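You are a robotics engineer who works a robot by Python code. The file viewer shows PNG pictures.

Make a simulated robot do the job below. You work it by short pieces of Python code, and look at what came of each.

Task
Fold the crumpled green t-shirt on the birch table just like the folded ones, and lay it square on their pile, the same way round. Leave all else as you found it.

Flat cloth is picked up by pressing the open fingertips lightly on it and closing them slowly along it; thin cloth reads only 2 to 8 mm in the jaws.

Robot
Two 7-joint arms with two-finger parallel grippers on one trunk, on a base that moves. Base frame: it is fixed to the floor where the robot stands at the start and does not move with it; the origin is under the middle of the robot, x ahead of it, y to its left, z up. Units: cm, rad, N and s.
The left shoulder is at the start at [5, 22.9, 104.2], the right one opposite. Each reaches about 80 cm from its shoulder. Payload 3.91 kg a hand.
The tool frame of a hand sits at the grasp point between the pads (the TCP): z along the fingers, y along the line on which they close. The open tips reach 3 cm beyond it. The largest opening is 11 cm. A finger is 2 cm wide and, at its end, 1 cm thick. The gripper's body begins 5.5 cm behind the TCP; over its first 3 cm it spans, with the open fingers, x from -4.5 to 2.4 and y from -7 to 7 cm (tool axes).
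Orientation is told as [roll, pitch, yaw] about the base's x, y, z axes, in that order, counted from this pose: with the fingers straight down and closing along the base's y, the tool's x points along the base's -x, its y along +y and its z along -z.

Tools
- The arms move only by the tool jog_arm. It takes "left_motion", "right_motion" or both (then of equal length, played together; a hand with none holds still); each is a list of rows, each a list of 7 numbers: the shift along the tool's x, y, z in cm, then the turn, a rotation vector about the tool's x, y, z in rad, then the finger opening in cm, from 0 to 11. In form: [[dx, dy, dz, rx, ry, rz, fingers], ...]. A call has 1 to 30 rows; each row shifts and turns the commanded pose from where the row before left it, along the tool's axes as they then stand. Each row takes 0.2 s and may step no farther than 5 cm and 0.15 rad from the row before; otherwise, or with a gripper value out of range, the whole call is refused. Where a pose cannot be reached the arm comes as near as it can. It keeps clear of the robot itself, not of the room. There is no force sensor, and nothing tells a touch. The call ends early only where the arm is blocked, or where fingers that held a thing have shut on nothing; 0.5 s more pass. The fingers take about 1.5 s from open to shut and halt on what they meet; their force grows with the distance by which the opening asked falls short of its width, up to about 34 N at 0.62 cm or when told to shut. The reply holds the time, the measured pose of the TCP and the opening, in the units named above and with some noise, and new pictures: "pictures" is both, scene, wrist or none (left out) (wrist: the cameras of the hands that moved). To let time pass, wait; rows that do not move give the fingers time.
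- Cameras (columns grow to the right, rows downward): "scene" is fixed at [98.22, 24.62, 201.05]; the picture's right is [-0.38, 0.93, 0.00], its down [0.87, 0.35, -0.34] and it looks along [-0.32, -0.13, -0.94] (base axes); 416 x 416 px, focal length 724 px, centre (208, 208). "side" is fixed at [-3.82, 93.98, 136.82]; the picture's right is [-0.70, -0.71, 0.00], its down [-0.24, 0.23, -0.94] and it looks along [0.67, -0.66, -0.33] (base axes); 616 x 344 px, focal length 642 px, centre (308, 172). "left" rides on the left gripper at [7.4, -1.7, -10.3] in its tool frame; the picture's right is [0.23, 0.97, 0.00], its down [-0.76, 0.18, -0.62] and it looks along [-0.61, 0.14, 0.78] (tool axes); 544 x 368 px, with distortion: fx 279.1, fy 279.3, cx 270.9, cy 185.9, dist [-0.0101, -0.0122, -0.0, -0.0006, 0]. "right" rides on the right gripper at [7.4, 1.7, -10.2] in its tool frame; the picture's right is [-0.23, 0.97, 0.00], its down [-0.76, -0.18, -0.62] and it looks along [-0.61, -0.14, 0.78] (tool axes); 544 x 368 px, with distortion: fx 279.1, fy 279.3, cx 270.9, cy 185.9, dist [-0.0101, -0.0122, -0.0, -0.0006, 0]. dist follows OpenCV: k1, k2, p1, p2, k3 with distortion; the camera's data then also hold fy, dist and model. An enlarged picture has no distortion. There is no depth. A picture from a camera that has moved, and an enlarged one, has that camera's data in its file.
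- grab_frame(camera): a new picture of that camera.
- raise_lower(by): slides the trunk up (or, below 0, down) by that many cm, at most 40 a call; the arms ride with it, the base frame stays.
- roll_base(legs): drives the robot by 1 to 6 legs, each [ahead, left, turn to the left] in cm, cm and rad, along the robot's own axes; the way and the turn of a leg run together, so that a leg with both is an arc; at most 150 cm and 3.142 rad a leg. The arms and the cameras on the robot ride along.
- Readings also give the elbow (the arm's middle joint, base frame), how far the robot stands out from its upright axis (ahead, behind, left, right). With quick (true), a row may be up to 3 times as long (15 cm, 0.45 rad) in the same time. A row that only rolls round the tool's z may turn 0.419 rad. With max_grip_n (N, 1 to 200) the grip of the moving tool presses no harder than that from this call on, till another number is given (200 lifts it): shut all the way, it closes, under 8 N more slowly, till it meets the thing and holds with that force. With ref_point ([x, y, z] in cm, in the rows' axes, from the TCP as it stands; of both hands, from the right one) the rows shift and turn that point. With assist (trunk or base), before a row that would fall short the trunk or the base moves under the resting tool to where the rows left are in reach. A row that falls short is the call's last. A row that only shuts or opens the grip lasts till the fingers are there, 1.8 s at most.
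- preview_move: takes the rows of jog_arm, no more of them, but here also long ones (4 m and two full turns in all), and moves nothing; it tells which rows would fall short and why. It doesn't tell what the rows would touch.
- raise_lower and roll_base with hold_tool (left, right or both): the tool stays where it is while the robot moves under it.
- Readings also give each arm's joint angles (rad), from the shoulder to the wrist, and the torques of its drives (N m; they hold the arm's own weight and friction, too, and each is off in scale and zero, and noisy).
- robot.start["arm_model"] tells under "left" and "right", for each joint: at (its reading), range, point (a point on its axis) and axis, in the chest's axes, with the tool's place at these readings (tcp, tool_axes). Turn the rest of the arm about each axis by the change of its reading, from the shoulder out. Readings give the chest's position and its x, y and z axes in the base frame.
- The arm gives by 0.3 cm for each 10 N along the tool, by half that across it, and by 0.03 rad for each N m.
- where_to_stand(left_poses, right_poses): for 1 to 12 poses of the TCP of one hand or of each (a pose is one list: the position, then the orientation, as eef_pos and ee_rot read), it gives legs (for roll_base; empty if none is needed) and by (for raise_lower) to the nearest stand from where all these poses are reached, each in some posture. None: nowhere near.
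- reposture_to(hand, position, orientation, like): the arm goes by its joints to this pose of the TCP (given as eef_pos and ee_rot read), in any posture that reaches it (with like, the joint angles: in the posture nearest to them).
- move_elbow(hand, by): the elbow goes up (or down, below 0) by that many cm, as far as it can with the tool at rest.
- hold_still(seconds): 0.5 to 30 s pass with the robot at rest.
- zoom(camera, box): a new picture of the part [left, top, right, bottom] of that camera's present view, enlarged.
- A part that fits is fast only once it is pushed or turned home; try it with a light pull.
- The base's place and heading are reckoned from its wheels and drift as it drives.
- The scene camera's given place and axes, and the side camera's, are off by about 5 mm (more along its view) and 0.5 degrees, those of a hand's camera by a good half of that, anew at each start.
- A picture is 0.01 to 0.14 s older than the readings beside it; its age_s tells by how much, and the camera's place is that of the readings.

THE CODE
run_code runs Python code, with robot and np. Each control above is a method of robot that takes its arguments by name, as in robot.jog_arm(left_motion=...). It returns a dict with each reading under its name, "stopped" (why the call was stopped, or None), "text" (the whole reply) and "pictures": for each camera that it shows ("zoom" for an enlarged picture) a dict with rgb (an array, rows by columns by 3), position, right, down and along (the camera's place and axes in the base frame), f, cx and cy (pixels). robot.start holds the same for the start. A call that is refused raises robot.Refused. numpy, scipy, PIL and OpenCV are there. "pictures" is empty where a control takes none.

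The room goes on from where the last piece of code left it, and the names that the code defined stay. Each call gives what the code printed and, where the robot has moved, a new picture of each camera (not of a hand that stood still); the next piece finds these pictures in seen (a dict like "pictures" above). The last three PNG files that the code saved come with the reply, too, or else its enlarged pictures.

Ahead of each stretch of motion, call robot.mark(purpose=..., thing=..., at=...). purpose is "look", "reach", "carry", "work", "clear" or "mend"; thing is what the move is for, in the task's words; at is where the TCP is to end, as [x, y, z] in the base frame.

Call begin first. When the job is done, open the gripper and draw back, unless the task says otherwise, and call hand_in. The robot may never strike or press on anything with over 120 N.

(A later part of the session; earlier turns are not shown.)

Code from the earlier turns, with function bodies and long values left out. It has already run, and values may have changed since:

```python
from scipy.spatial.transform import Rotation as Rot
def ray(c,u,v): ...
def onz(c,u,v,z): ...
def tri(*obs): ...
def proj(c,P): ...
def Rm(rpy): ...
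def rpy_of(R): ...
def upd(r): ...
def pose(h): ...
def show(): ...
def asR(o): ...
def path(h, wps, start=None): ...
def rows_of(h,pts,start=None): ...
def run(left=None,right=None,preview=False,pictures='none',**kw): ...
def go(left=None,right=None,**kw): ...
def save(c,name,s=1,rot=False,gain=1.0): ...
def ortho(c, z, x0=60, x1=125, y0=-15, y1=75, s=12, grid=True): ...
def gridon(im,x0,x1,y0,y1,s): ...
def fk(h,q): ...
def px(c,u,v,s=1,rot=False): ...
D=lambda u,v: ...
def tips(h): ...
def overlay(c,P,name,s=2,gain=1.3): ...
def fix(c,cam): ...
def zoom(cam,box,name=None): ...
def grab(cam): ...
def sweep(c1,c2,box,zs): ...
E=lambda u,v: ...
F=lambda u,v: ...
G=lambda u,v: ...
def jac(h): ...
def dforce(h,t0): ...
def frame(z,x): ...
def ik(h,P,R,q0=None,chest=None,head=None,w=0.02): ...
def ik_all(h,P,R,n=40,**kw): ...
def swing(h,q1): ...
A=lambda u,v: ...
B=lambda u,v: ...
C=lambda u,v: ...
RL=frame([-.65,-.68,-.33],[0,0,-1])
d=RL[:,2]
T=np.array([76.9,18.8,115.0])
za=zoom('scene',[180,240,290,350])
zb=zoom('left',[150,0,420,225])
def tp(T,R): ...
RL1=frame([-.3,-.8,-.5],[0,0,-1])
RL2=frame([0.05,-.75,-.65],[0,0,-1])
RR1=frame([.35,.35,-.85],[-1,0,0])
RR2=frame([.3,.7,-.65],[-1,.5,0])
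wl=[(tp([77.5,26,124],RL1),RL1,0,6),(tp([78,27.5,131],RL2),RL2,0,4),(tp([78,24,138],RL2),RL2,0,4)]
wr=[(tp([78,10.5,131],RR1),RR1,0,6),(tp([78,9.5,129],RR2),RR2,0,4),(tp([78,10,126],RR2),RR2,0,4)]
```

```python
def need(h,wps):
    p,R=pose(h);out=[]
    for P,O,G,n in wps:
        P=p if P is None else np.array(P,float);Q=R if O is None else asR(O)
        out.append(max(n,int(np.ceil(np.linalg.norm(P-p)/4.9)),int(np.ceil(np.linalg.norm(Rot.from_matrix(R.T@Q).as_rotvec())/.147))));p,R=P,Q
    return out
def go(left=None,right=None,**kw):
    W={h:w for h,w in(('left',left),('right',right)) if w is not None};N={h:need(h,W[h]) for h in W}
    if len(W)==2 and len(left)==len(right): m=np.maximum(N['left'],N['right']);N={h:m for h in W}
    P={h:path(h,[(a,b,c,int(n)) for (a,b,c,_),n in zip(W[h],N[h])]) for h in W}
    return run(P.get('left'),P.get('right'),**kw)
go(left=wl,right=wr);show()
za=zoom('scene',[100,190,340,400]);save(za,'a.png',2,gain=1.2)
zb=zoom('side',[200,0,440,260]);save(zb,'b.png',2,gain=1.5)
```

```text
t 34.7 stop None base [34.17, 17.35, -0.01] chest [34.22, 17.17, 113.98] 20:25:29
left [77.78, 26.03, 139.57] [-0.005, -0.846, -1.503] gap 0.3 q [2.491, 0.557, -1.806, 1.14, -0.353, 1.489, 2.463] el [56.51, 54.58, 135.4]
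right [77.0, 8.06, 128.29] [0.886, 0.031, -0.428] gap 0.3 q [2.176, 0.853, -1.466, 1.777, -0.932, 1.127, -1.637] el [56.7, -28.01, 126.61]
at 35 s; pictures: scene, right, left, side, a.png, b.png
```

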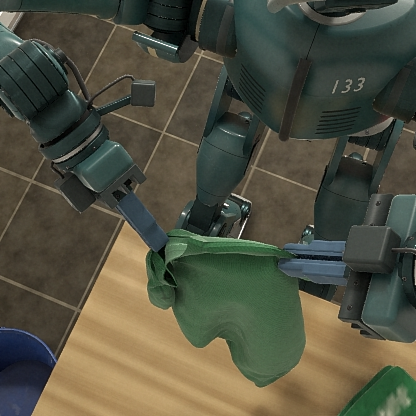

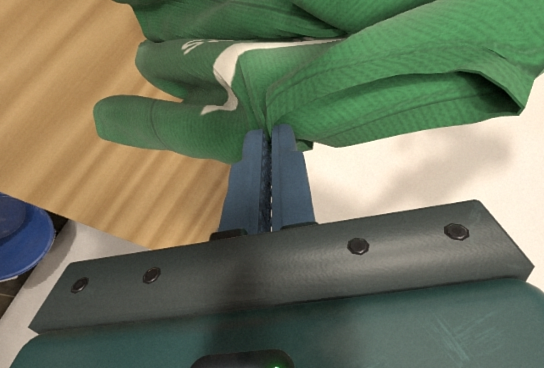

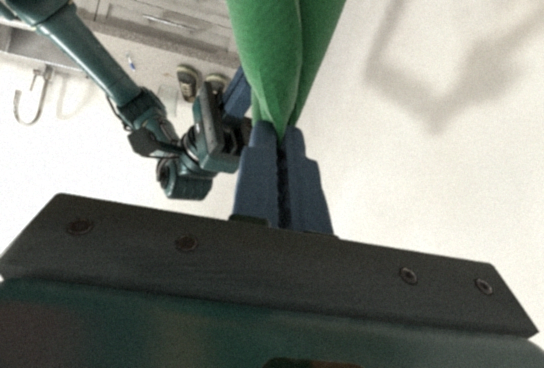

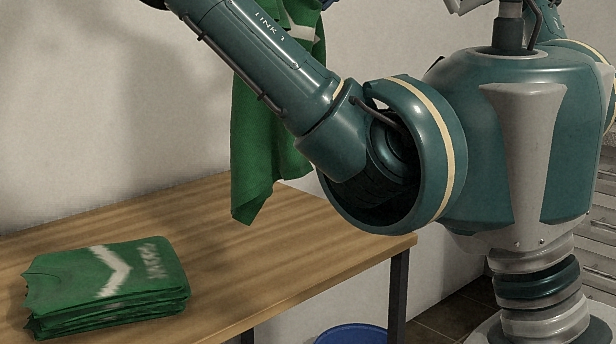

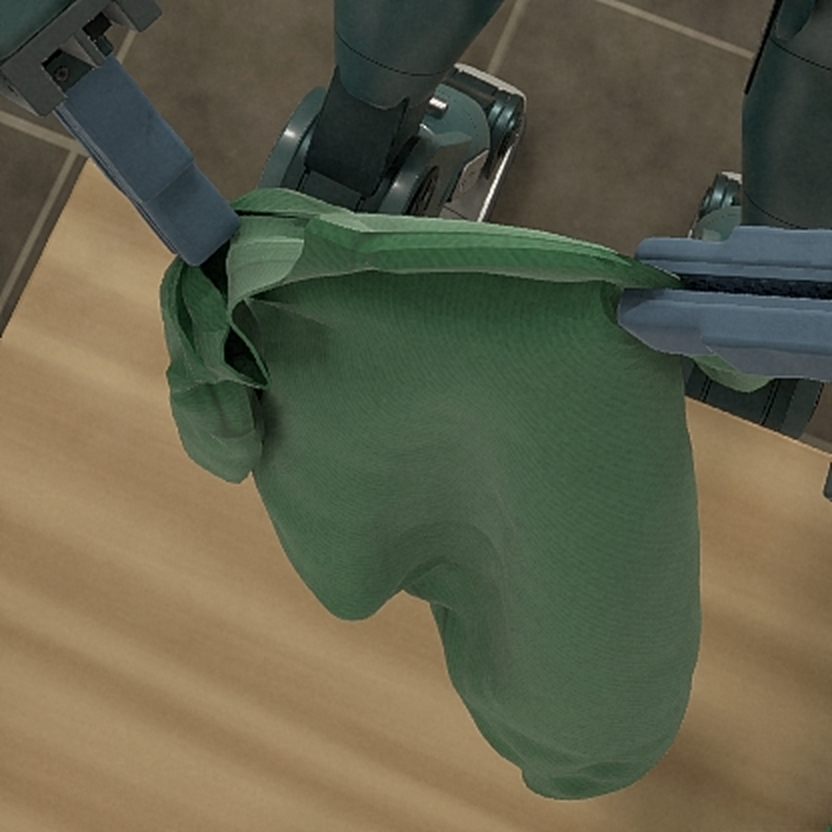

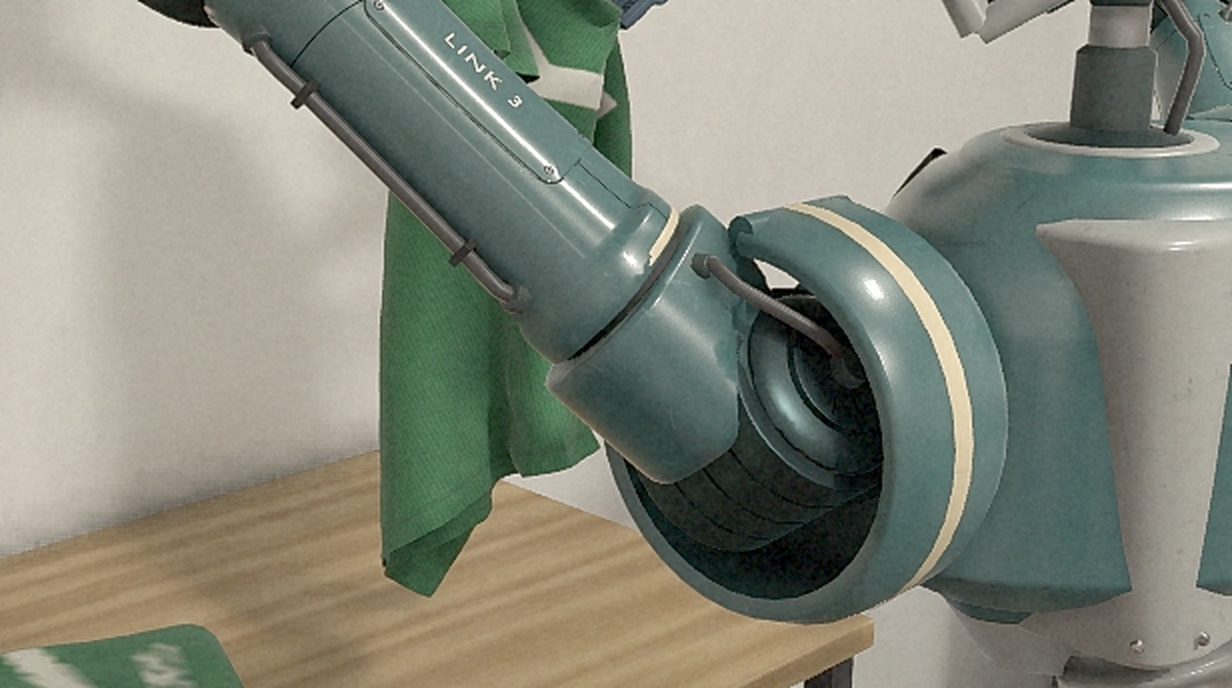

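```python
RR3=frame([.15,.85,-.5],[-.6,.4,.6]);RR4=frame([-.2,.92,-.33],[0,0,1])
robot.mark(purpose='work',thing='green t-shirt: hand the weight to the left hand',at=list(tp([78,16,121.5],RR3)))
go(right=[(tp([78,16,121.8],RR3),RR3,0,5),(None,None,3,2)])
robot.mark(purpose='reach',thing='left shoulder of the green t-shirt',at=[81,3,111])
go(right=[(tp([78,9,121],RR3),RR3,5,3),([81,3,111],RR4,5,8)]);show()
upd(robot.hold_still(seconds=1.5))
za=zoom('scene',[160,230,340,410]);save(za,'a.png',2,gain=1.2)
zb=grab('right');save(zb,'b.png',2,gain=1.3)
```

```text
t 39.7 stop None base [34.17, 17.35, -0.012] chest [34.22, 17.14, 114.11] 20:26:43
left [77.77, 26.34, 139.93] [-0.002, -0.86, -1.508] gap 0.3 q [2.489, 0.564, -1.803, 1.138, -0.347, 1.487, 2.457] el [56.41, 54.81, 135.43]
right [81.09, 3.03, 110.97] [0.021, 1.236, -1.333] gap 4.98 q [1.658, 0.93, -1.599, 1.531, -0.323, 1.23, -1.405] el [58.9, -29.6, 115.79]
at 41 s; pictures: scene, right, left, side, a.png, b.png
```

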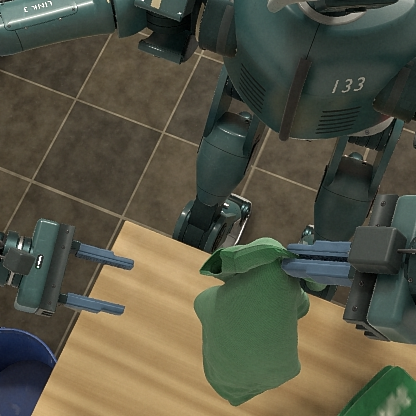

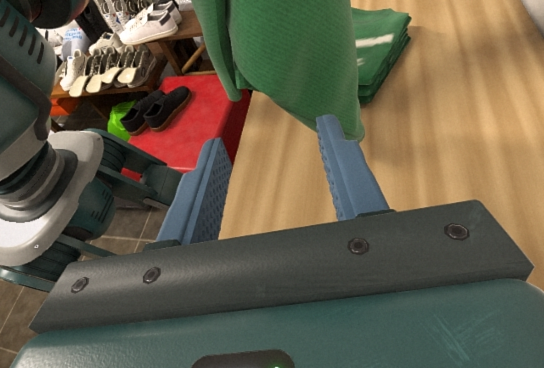

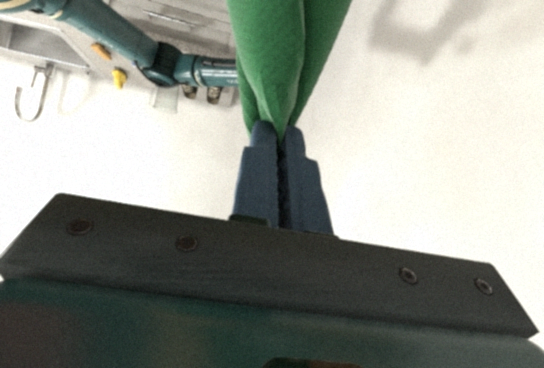

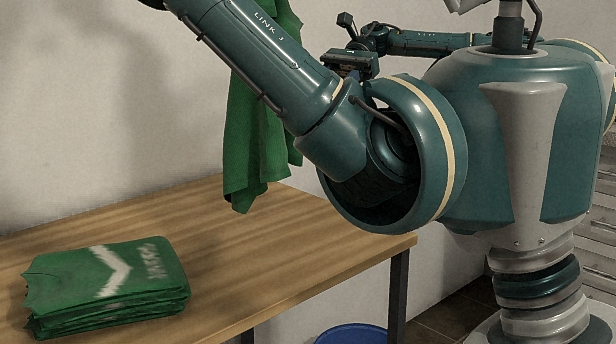

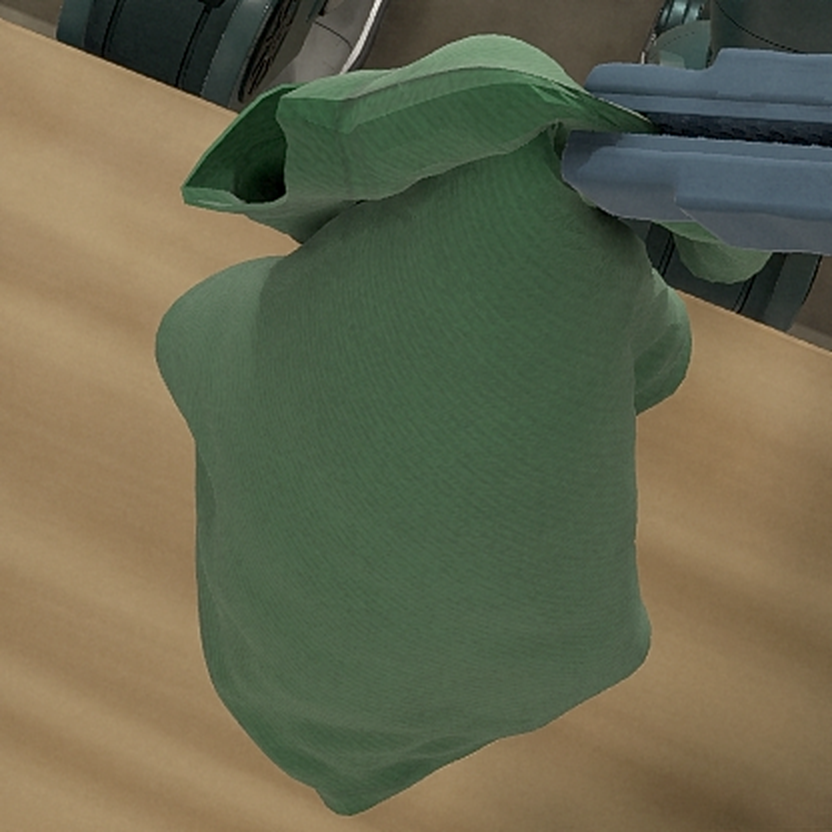

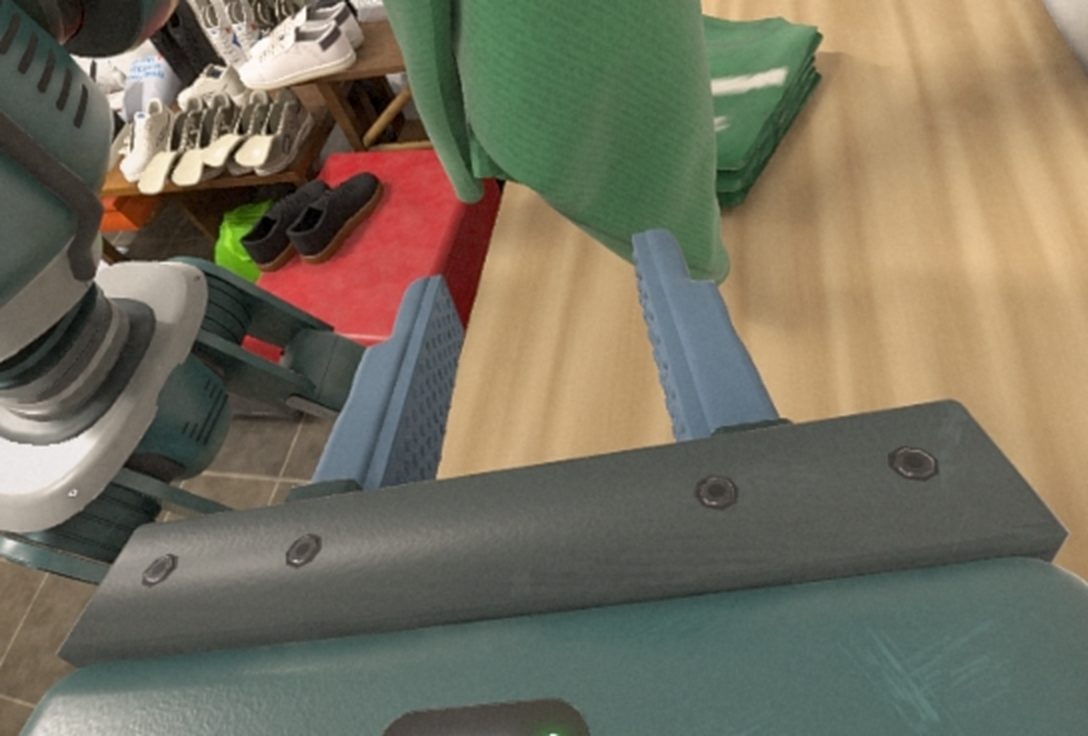

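```python
zc=zoom('side',[200,0,350,225]);save(zc,'a.png',2.4,gain=1.7)
zb=zoom('right',[170,0,330,130]);save(zb,'b.png',2,gain=1.4)
za=zoom('scene',[190,225,300,335]);save(za,'c.png',2,gain=1.2)
```

```text
at 41 s; pictures: a.png, b.png, c.png
```

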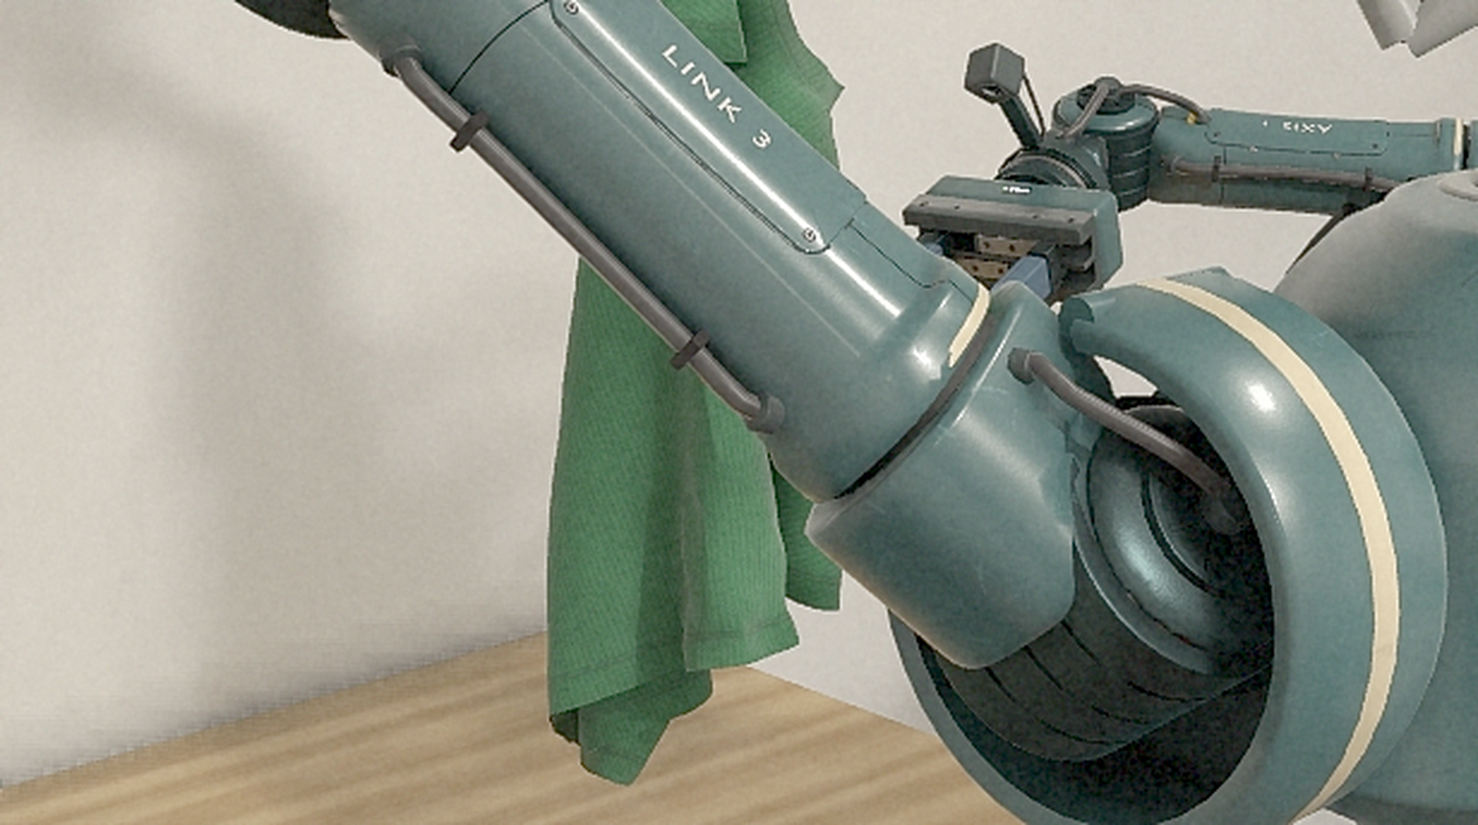

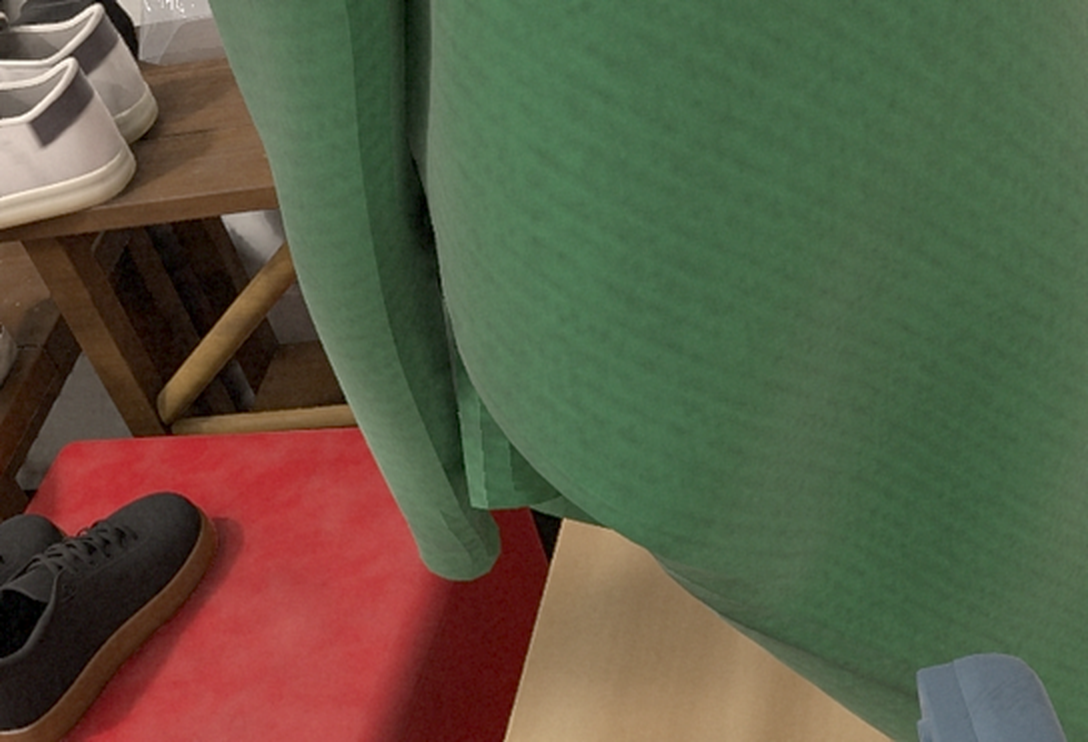

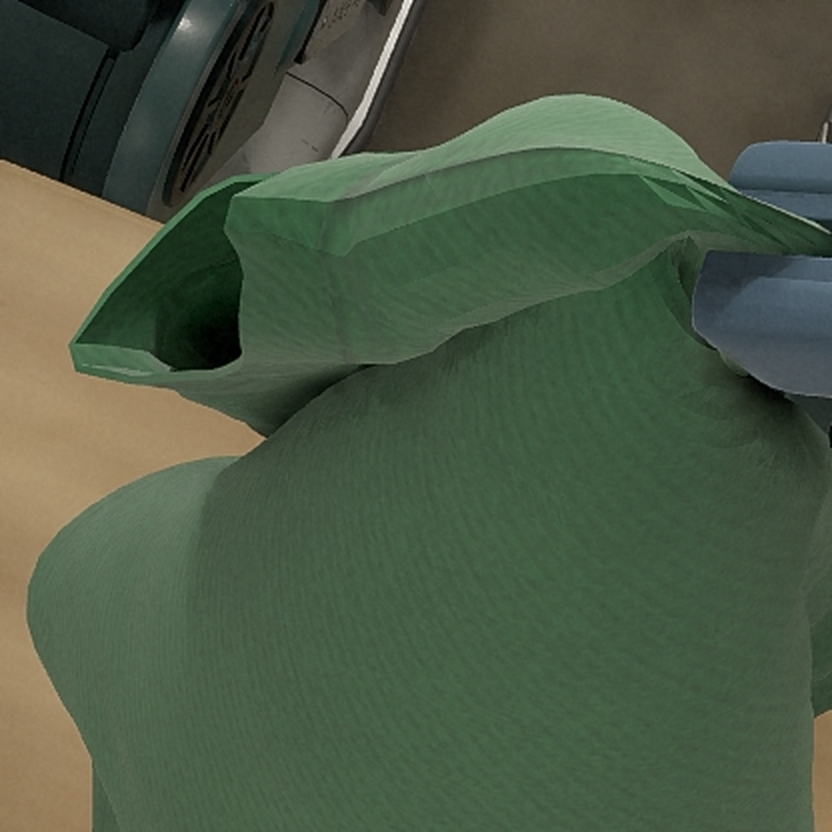

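```python
A=lambda u,v:px(za,u,v,2);B=lambda u,v:px(zb,u,v,2);C=lambda u,v:px(zc,u,v,2.4)
ct=tri(A(72,360),C(843,88));print('collar tip',ct);print('sleeve',tri(B(460,578),C(838,608)))
RR5=frame([-.1,.98,-.12],[0,0,1])
go(right=[([78.5,7,112.5],RR5,5,3)]);show()
zb=zoom('right',[130,0,400,220]);save(zb,'b.png',2,gain=1.4)
```

```text
collar tip (array([ 77.58,  15.08, 123.39]), [0.9, 0.9])
sleeve (array([ 71.88,  20.21, 100.24]), [0.3, 0.3])
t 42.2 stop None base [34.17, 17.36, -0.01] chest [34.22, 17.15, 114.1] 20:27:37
left [77.79, 26.35, 139.93] [-0.002, -0.86, -1.508] gap 0.3 q [2.489, 0.564, -1.803, 1.138, -0.347, 1.487, 2.457] el [56.41, 54.81, 135.43]
right [78.46, 6.99, 112.57] [0.002, 1.443, -1.471] gap 4.98 q [1.552, 1.004, -1.518, 1.773, -0.192, 0.92, -1.424] el [57.21, -31.01, 113.8]
at 42 s; pictures: scene, right, side, b.png
```

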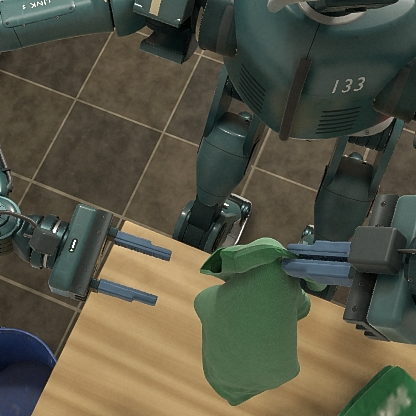

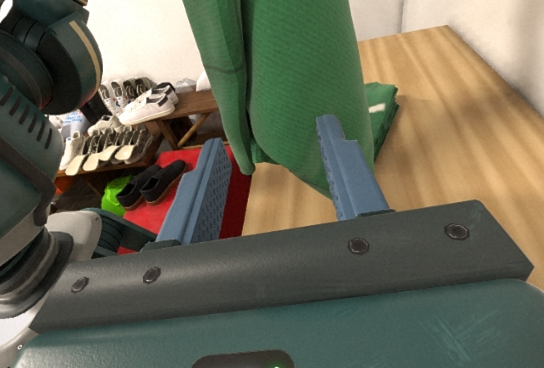

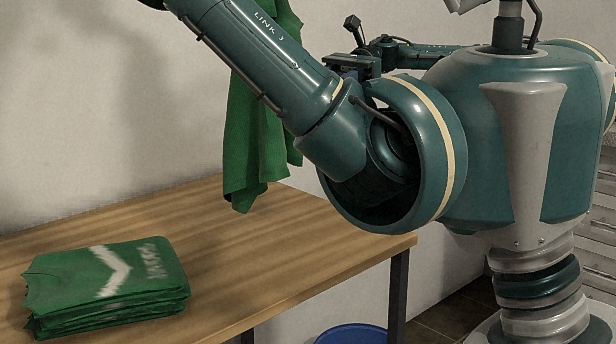

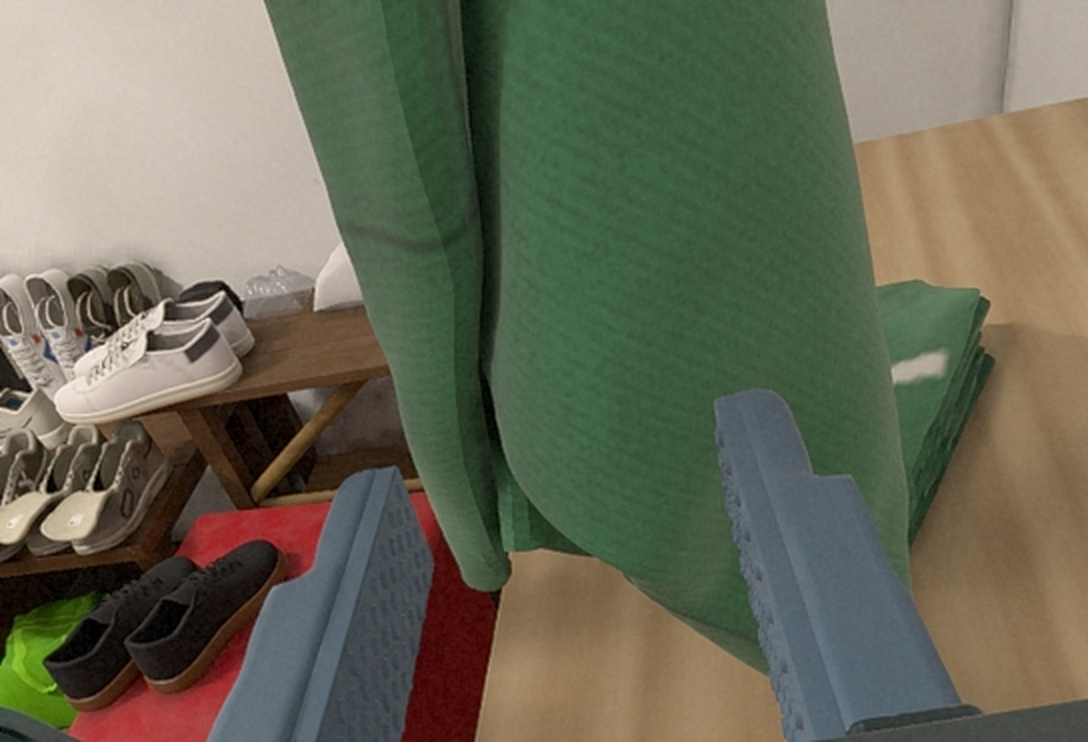

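```python
B=lambda u,v:px(zb,u,v,2)
for n,(u,v) in dict(l=(343,228),m=(410,243),nose=(443,243),seam=(474,226),gap=(490,225),body=(560,225)).items():
    o,dd=ray(*B(u,v))
    print(n,[((o+dd*(y-o[1])/dd[1]).round(1),(proj(zc,o+dd*(y-o[1])/dd[1])[0]*2.4).round(0)) for y in(17,18.5,20)])
```

```text
l [(array([ 73.4,  17. , 114.3]), array([857., 300.])), (array([ 72.8,  18.5, 113.8]), array([843., 318.])), (array([ 72.2,  20. , 113.2]), array([829., 337.]))]
m [(array([ 74.7,  17. , 113.7]), array([838., 308.])), (array([ 74.2,  18.5, 113.1]), array([823., 327.])), (array([ 73.7,  20. , 112.5]), array([807., 346.]))]
nose [(array([ 75.4,  17. , 113.6]), array([828., 309.])), (array([ 74.9,  18.5, 113. ]), array([812., 328.])), (array([ 74.5,  20. , 112.4]), array([795., 347.]))]
seam [(array([ 76.1,  17. , 113.8]), array([818., 302.])), (array([ 75.7,  18.5, 113.2]), array([800., 320.])), (array([ 75.4,  20. , 112.6]), array([783., 338.]))]
gap [(array([ 76.5,  17. , 113.8]), array([813., 302.])), (array([ 76.1,  18.5, 113.2]), array([795., 320.])), (array([ 75.7,  20. , 112.6]), array([777., 338.]))]
body [(array([ 77.9,  17. , 113.5]), array([793., 304.])), (array([ 77.6,  18.5, 112.9]), array([774., 322.])), (array([ 77.4,  20. , 112.3]), array([754., 340.]))]
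at 42 s; pictures: none, as the robot has not moved
```

```python
RR6=frame([-.38,.9,-.22],[0,0,1]);d=RR6[:,2];T=np.array([74.3,20.1,112.9])
robot.mark(purpose='reach',thing='left shoulder of the green t-shirt',at=list(T-3*d))
go(right=[(T-7.5*d,RR6,4.2,3),(T-3*d,RR6,4.2,4)]);show()
zb=zoom('right',[130,0,400,220]);save(zb,'b.png',2,gain=1.4)
za=zoom('scene',[150,220,280,350]);save(za,'a.png',2,gain=1.2)
```

```text
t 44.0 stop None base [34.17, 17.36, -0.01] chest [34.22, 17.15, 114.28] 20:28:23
left [77.79, 26.34, 139.93] [-0.002, -0.86, -1.508] gap 0.3 q [2.487, 0.569, -1.803, 1.147, -0.349, 1.482, 2.457] el [56.4, 54.91, 135.49]
right [75.37, 17.42, 113.52] [0.011, 1.351, -1.161] gap 4.18 q [1.621, 0.667, -1.534, 1.662, -0.257, 1.016, -1.354] el [64.5, -23.59, 115.61]
at 44 s; pictures: scene, right, side, b.png, a.png
```

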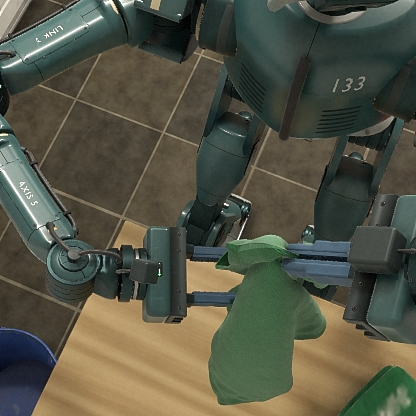

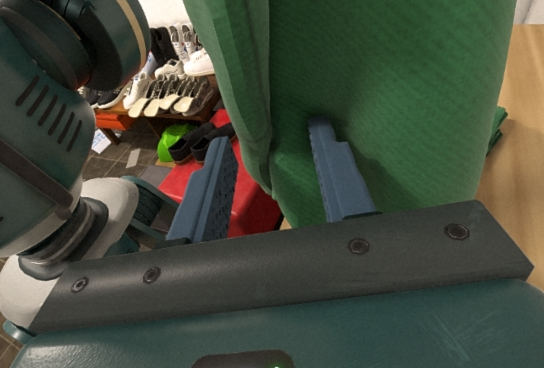

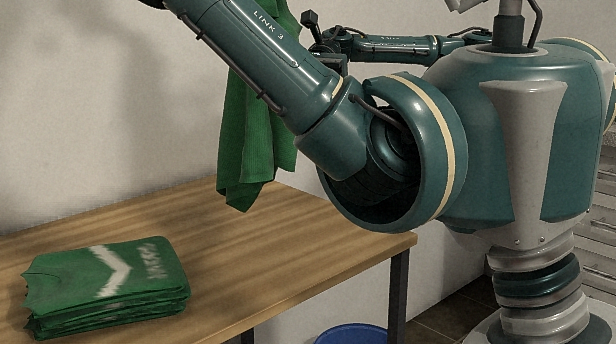

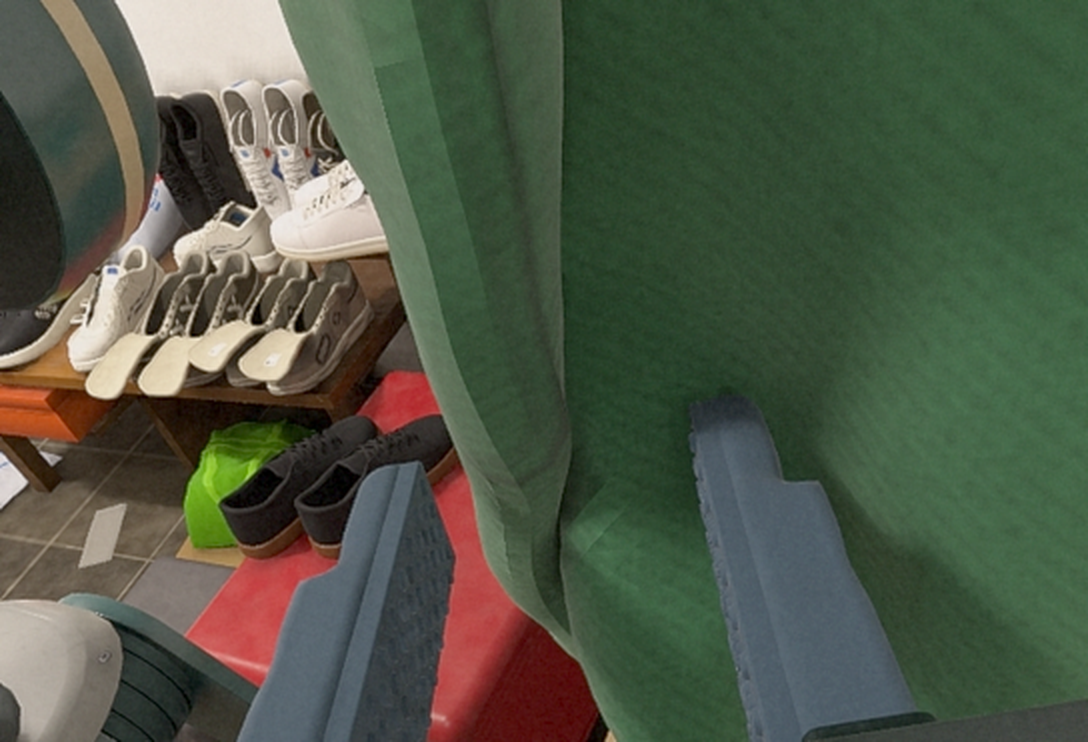

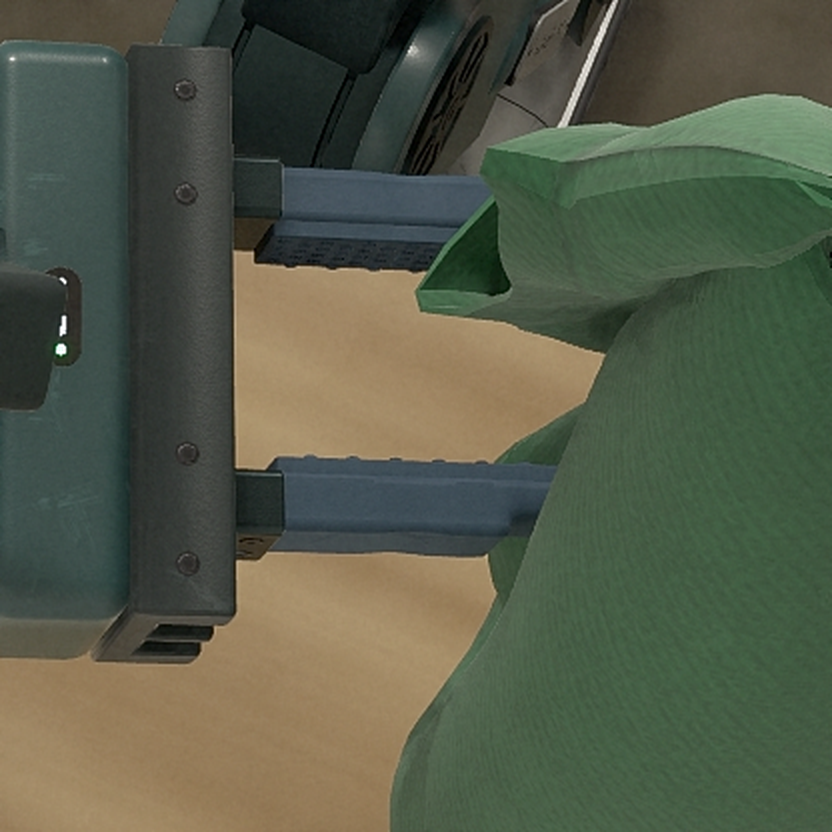

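```python
def intool(h,c,u,v,zs):
    p,R=pose(h);o,dd=ray(c,u,v);o2=R.T@(o-p);d2=R.T@dd
    return [((o2+d2*(z-o2[2])/d2[2]).round(1),(o+dd*(z-o2[2])/d2[2]).round(1)) for z in zs]
B=lambda u,v:px(zb,u,v,2)
for n,(u,v) in dict(l=(465,455),nose=(490,480),seam=(535,480),r=(565,460),tipL=(420,463),tipR=(690,403)).items(): print(n,intool('right',*B(u,v),[1,2,3,4]))
zc=zoom('side',[200,0,350,225]);save(zc,'a.png',2.4,gain=1.7)
zb2=zoom('right',[210,80,330,200]);save(zb2,'b.png',2,gain=1.6)
```

```text
l [(array([ 1.9, -0.9,  1. ]), array([ 74. ,  18.3, 115.1])), (array([ 1.4, -1.2,  2. ]), array([ 73.4,  19. , 114.4])), (array([ 0.9, -1.4,  3. ]), array([ 72.9,  19.8, 113.7])), (array([ 0.4, -1.6,  4. ]), array([ 72.3,  20.5, 113.1]))]
nose [(array([ 1.4, -0.7,  1. ]), array([ 74.2,  18.3, 114.7])), (array([ 0.9, -0.9,  2. ]), array([ 73.7,  19. , 114. ])), (array([ 0.4, -1.1,  3. ]), array([ 73.1,  19.8, 113.2])), (array([-0.1, -1.4,  4. ]), array([ 72.6,  20.5, 112.5]))]
seam [(array([ 1.3, -0.1,  1. ]), array([ 74.8,  18.5, 114.6])), (array([ 0.8, -0.3,  2. ]), array([ 74.3,  19.3, 113.8])), (array([ 0.2, -0.4,  3. ]), array([ 73.8,  20. , 113.1])), (array([-0.3, -0.6,  4. ]), array([ 73.3,  20.7, 112.3]))]
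r [(array([1.5, 0.4, 1. ]), array([ 75.2,  18.8, 114.8])), (array([1. , 0.2, 2. ]), array([ 74.7,  19.5, 114.1])), (array([0.5, 0.1, 3. ]), array([ 74.3,  20.3, 113.3])), (array([-0.1, -0. ,  4. ]), array([ 73.9,  21. , 112.6]))]
tipL [(array([ 1.9, -1.6,  1. ]), array([ 73.4,  18.1, 115.2])), (array([ 1.4, -1.9,  2. ]), array([ 72.8,  18.8, 114.5])), (array([ 0.9, -2.1,  3. ]), array([ 72.2,  19.5, 113.8])), (array([ 0.4, -2.4,  4. ]), array([ 71.6,  20.2, 113.1]))]
tipR [(array([2. , 2.1, 1. ]), array([ 76.8,  19.5, 115.2])), (array([1.5, 2.2, 2. ]), array([ 76.5,  20.3, 114.5])), (array([1. , 2.2, 3. ]), array([ 76.2,  21.2, 113.8])), (array([0.5, 2.2, 4. ]), array([ 75.9,  22. , 113.1]))]
at 46 s; pictures: a.png, b.png
```

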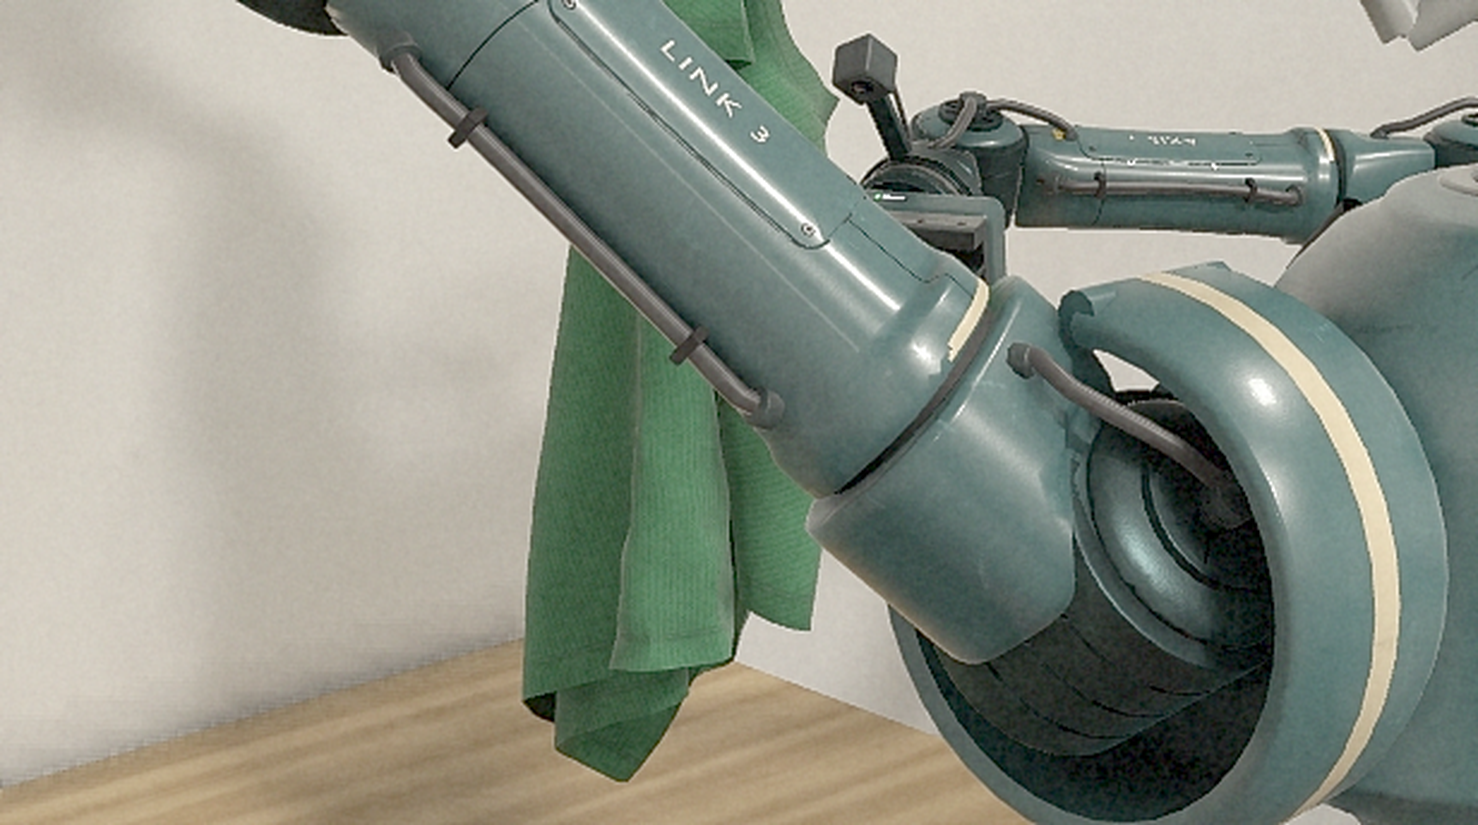

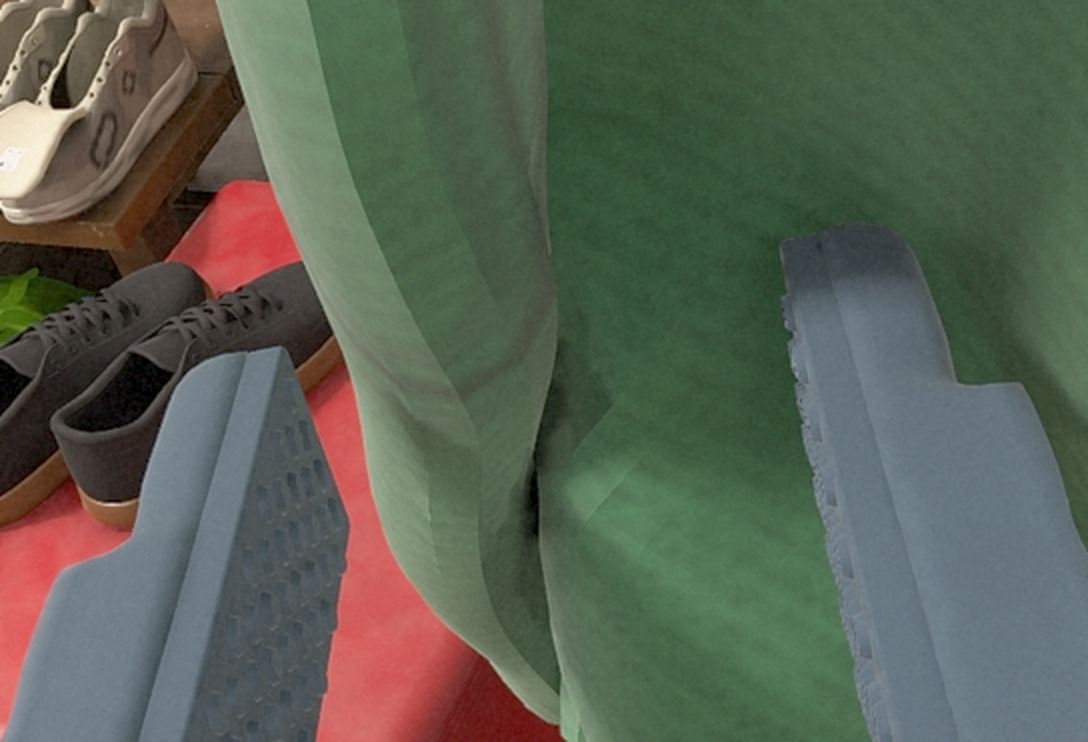

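```python
p,R=pose('right')
go(right=[(p+R@np.array([0,-1.0,-1.5]),RR6,4.2,2),(p+R@np.array([0,-1.7,-1.5]),RR6,4.2,2),(p+R@np.array([0,-1.9,0]),RR6,4.2,4)]);show()
zb2=zoom('right',[190,60,350,200]);save(zb2,'b.png',2,gain=1.6)
zc=zoom('side',[200,0,350,225]);save(zc,'a.png',2.4,gain=1.7)
```

```text
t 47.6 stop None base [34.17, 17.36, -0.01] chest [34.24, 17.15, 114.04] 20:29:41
left [77.78, 26.35, 139.93] [-0.002, -0.86, -1.508] gap 0.3 q [2.489, 0.564, -1.803, 1.134, -0.347, 1.489, 2.457] el [56.4, 54.8, 135.38]
right [73.65, 16.68, 113.62] [0.012, 1.351, -1.157] gap 4.18 q [1.646, 0.717, -1.552, 1.742, -0.237, 0.986, -1.354] el [63.51, -24.91, 115.89]
at 48 s; pictures: scene, right, side, b.png, a.png
```

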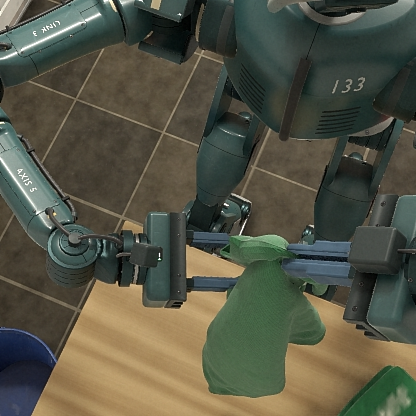

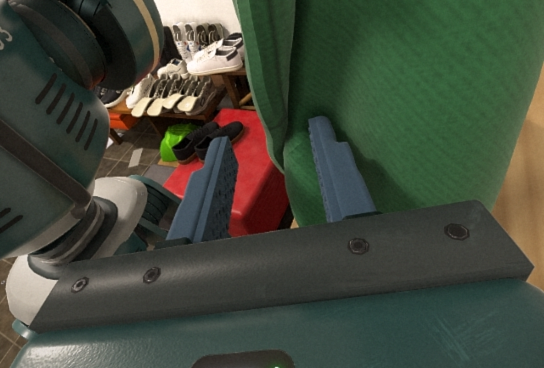

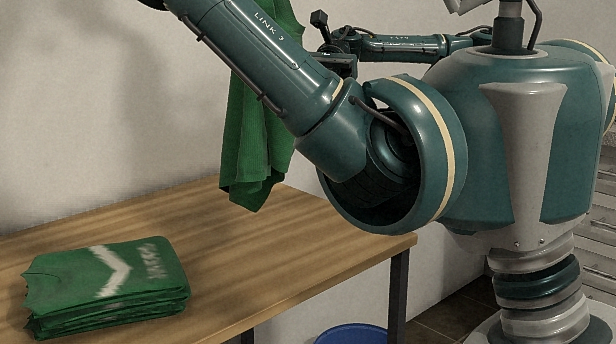

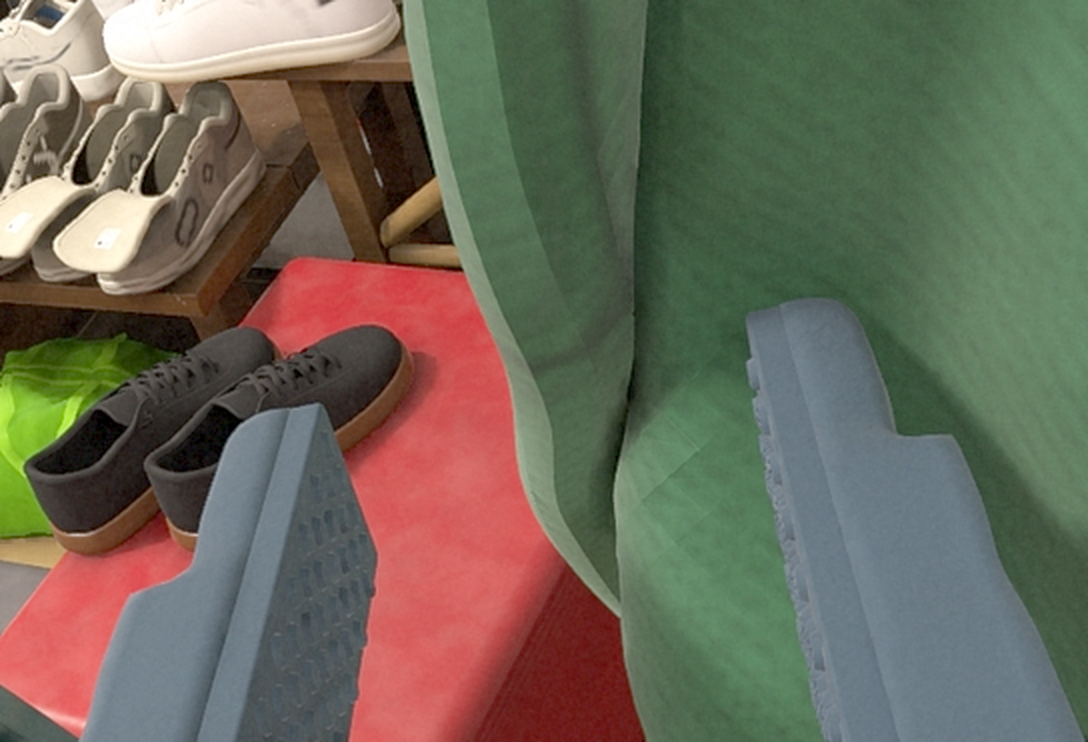

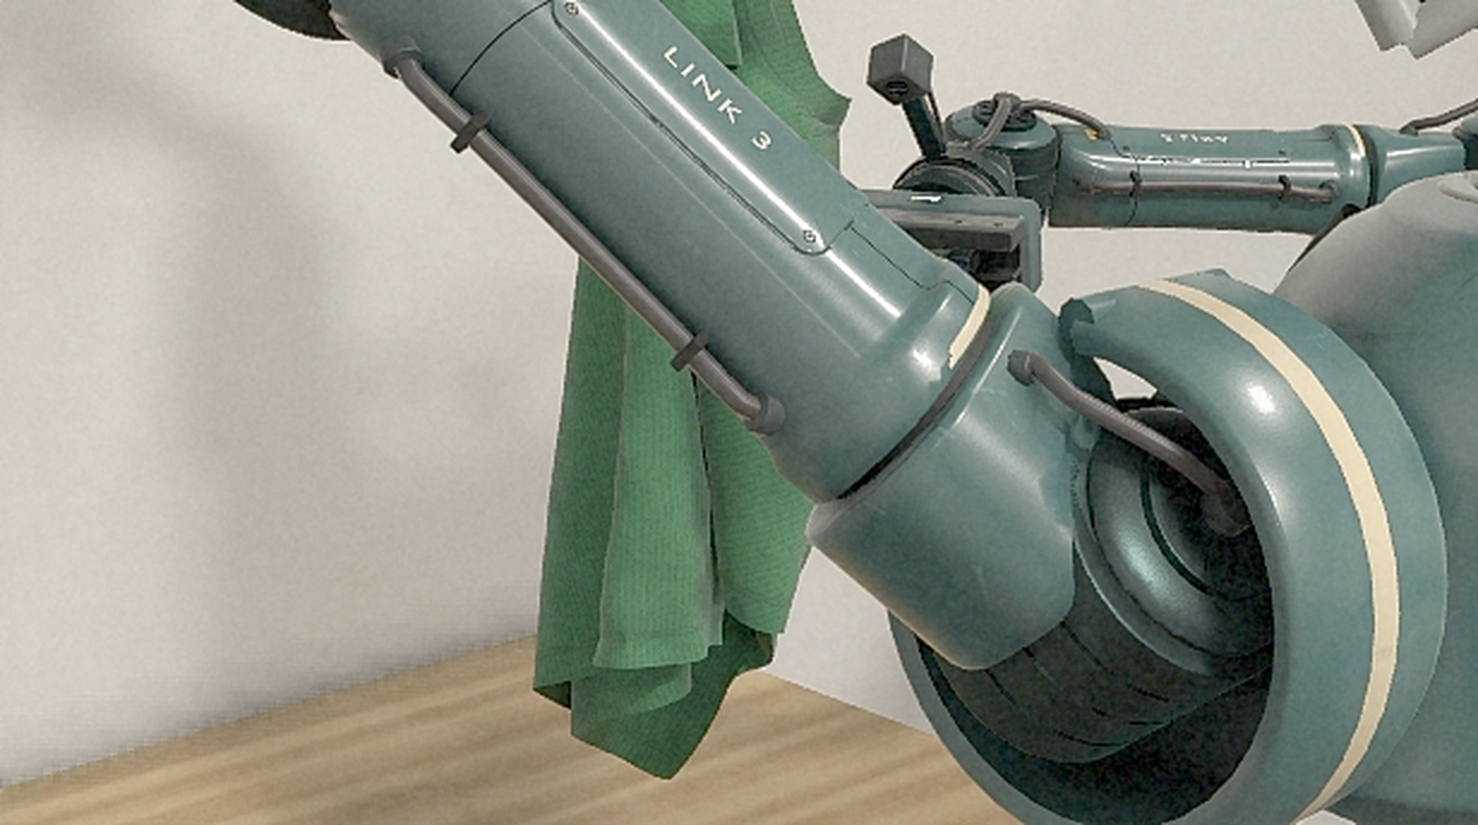

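```python
zb2=zoom('right',[190,60,350,200]);save(zb2,'b.png',2,gain=1.6)
B=lambda u,v:px(zb2,u,v,2)
for n,(u,v) in dict(l=(505,355),nose=(550,365),seam=(610,325),r=(632,315)).items(): print(n,intool('right',*B(u,v),[1,2,3,4]))
za=zoom('scene',[170,215,290,335]);overlay(za,tips('right'),'a.png')
zc=zoom('side',[250,0,350,80]);overlay(zc,tips('right'),'c.png',gain=1.6)
```

```text
l [(array([2. , 0.1, 1. ]), array([ 73.2,  18. , 115.4])), (array([ 1.5, -0.1,  2. ]), array([ 72.7,  18.8, 114.7])), (array([ 1. , -0.2,  3. ]), array([ 72.2,  19.5, 114. ])), (array([ 0.6, -0.3,  4. ]), array([ 71.8,  20.2, 113.3]))]
nose [(array([1.8, 0.4, 1. ]), array([ 73.5,  18.1, 115.2])), (array([1.3, 0.3, 2. ]), array([ 73.1,  18.9, 114.5])), (array([0.8, 0.2, 3. ]), array([ 72.6,  19.6, 113.8])), (array([0.3, 0.1, 4. ]), array([ 72.2,  20.4, 113.1]))]
seam [(array([2.1, 1. , 1. ]), array([ 74. ,  18.4, 115.4])), (array([1.6, 0.9, 2. ]), array([ 73.6,  19.2, 114.7])), (array([1.1, 0.9, 3. ]), array([ 73.2,  19.9, 114.1])), (array([0.6, 0.8, 4. ]), array([ 72.8,  20.7, 113.4]))]
r [(array([2.1, 1.2, 1. ]), array([ 74.2,  18.5, 115.5])), (array([1.6, 1.1, 2. ]), array([ 73.8,  19.2, 114.8])), (array([1.2, 1.1, 3. ]), array([ 73.4,  20. , 114.1])), (array([0.7, 1. , 4. ]), array([ 73. ,  20.8, 113.4]))]
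at 49 s; pictures: b.png, a.png, c.png
```

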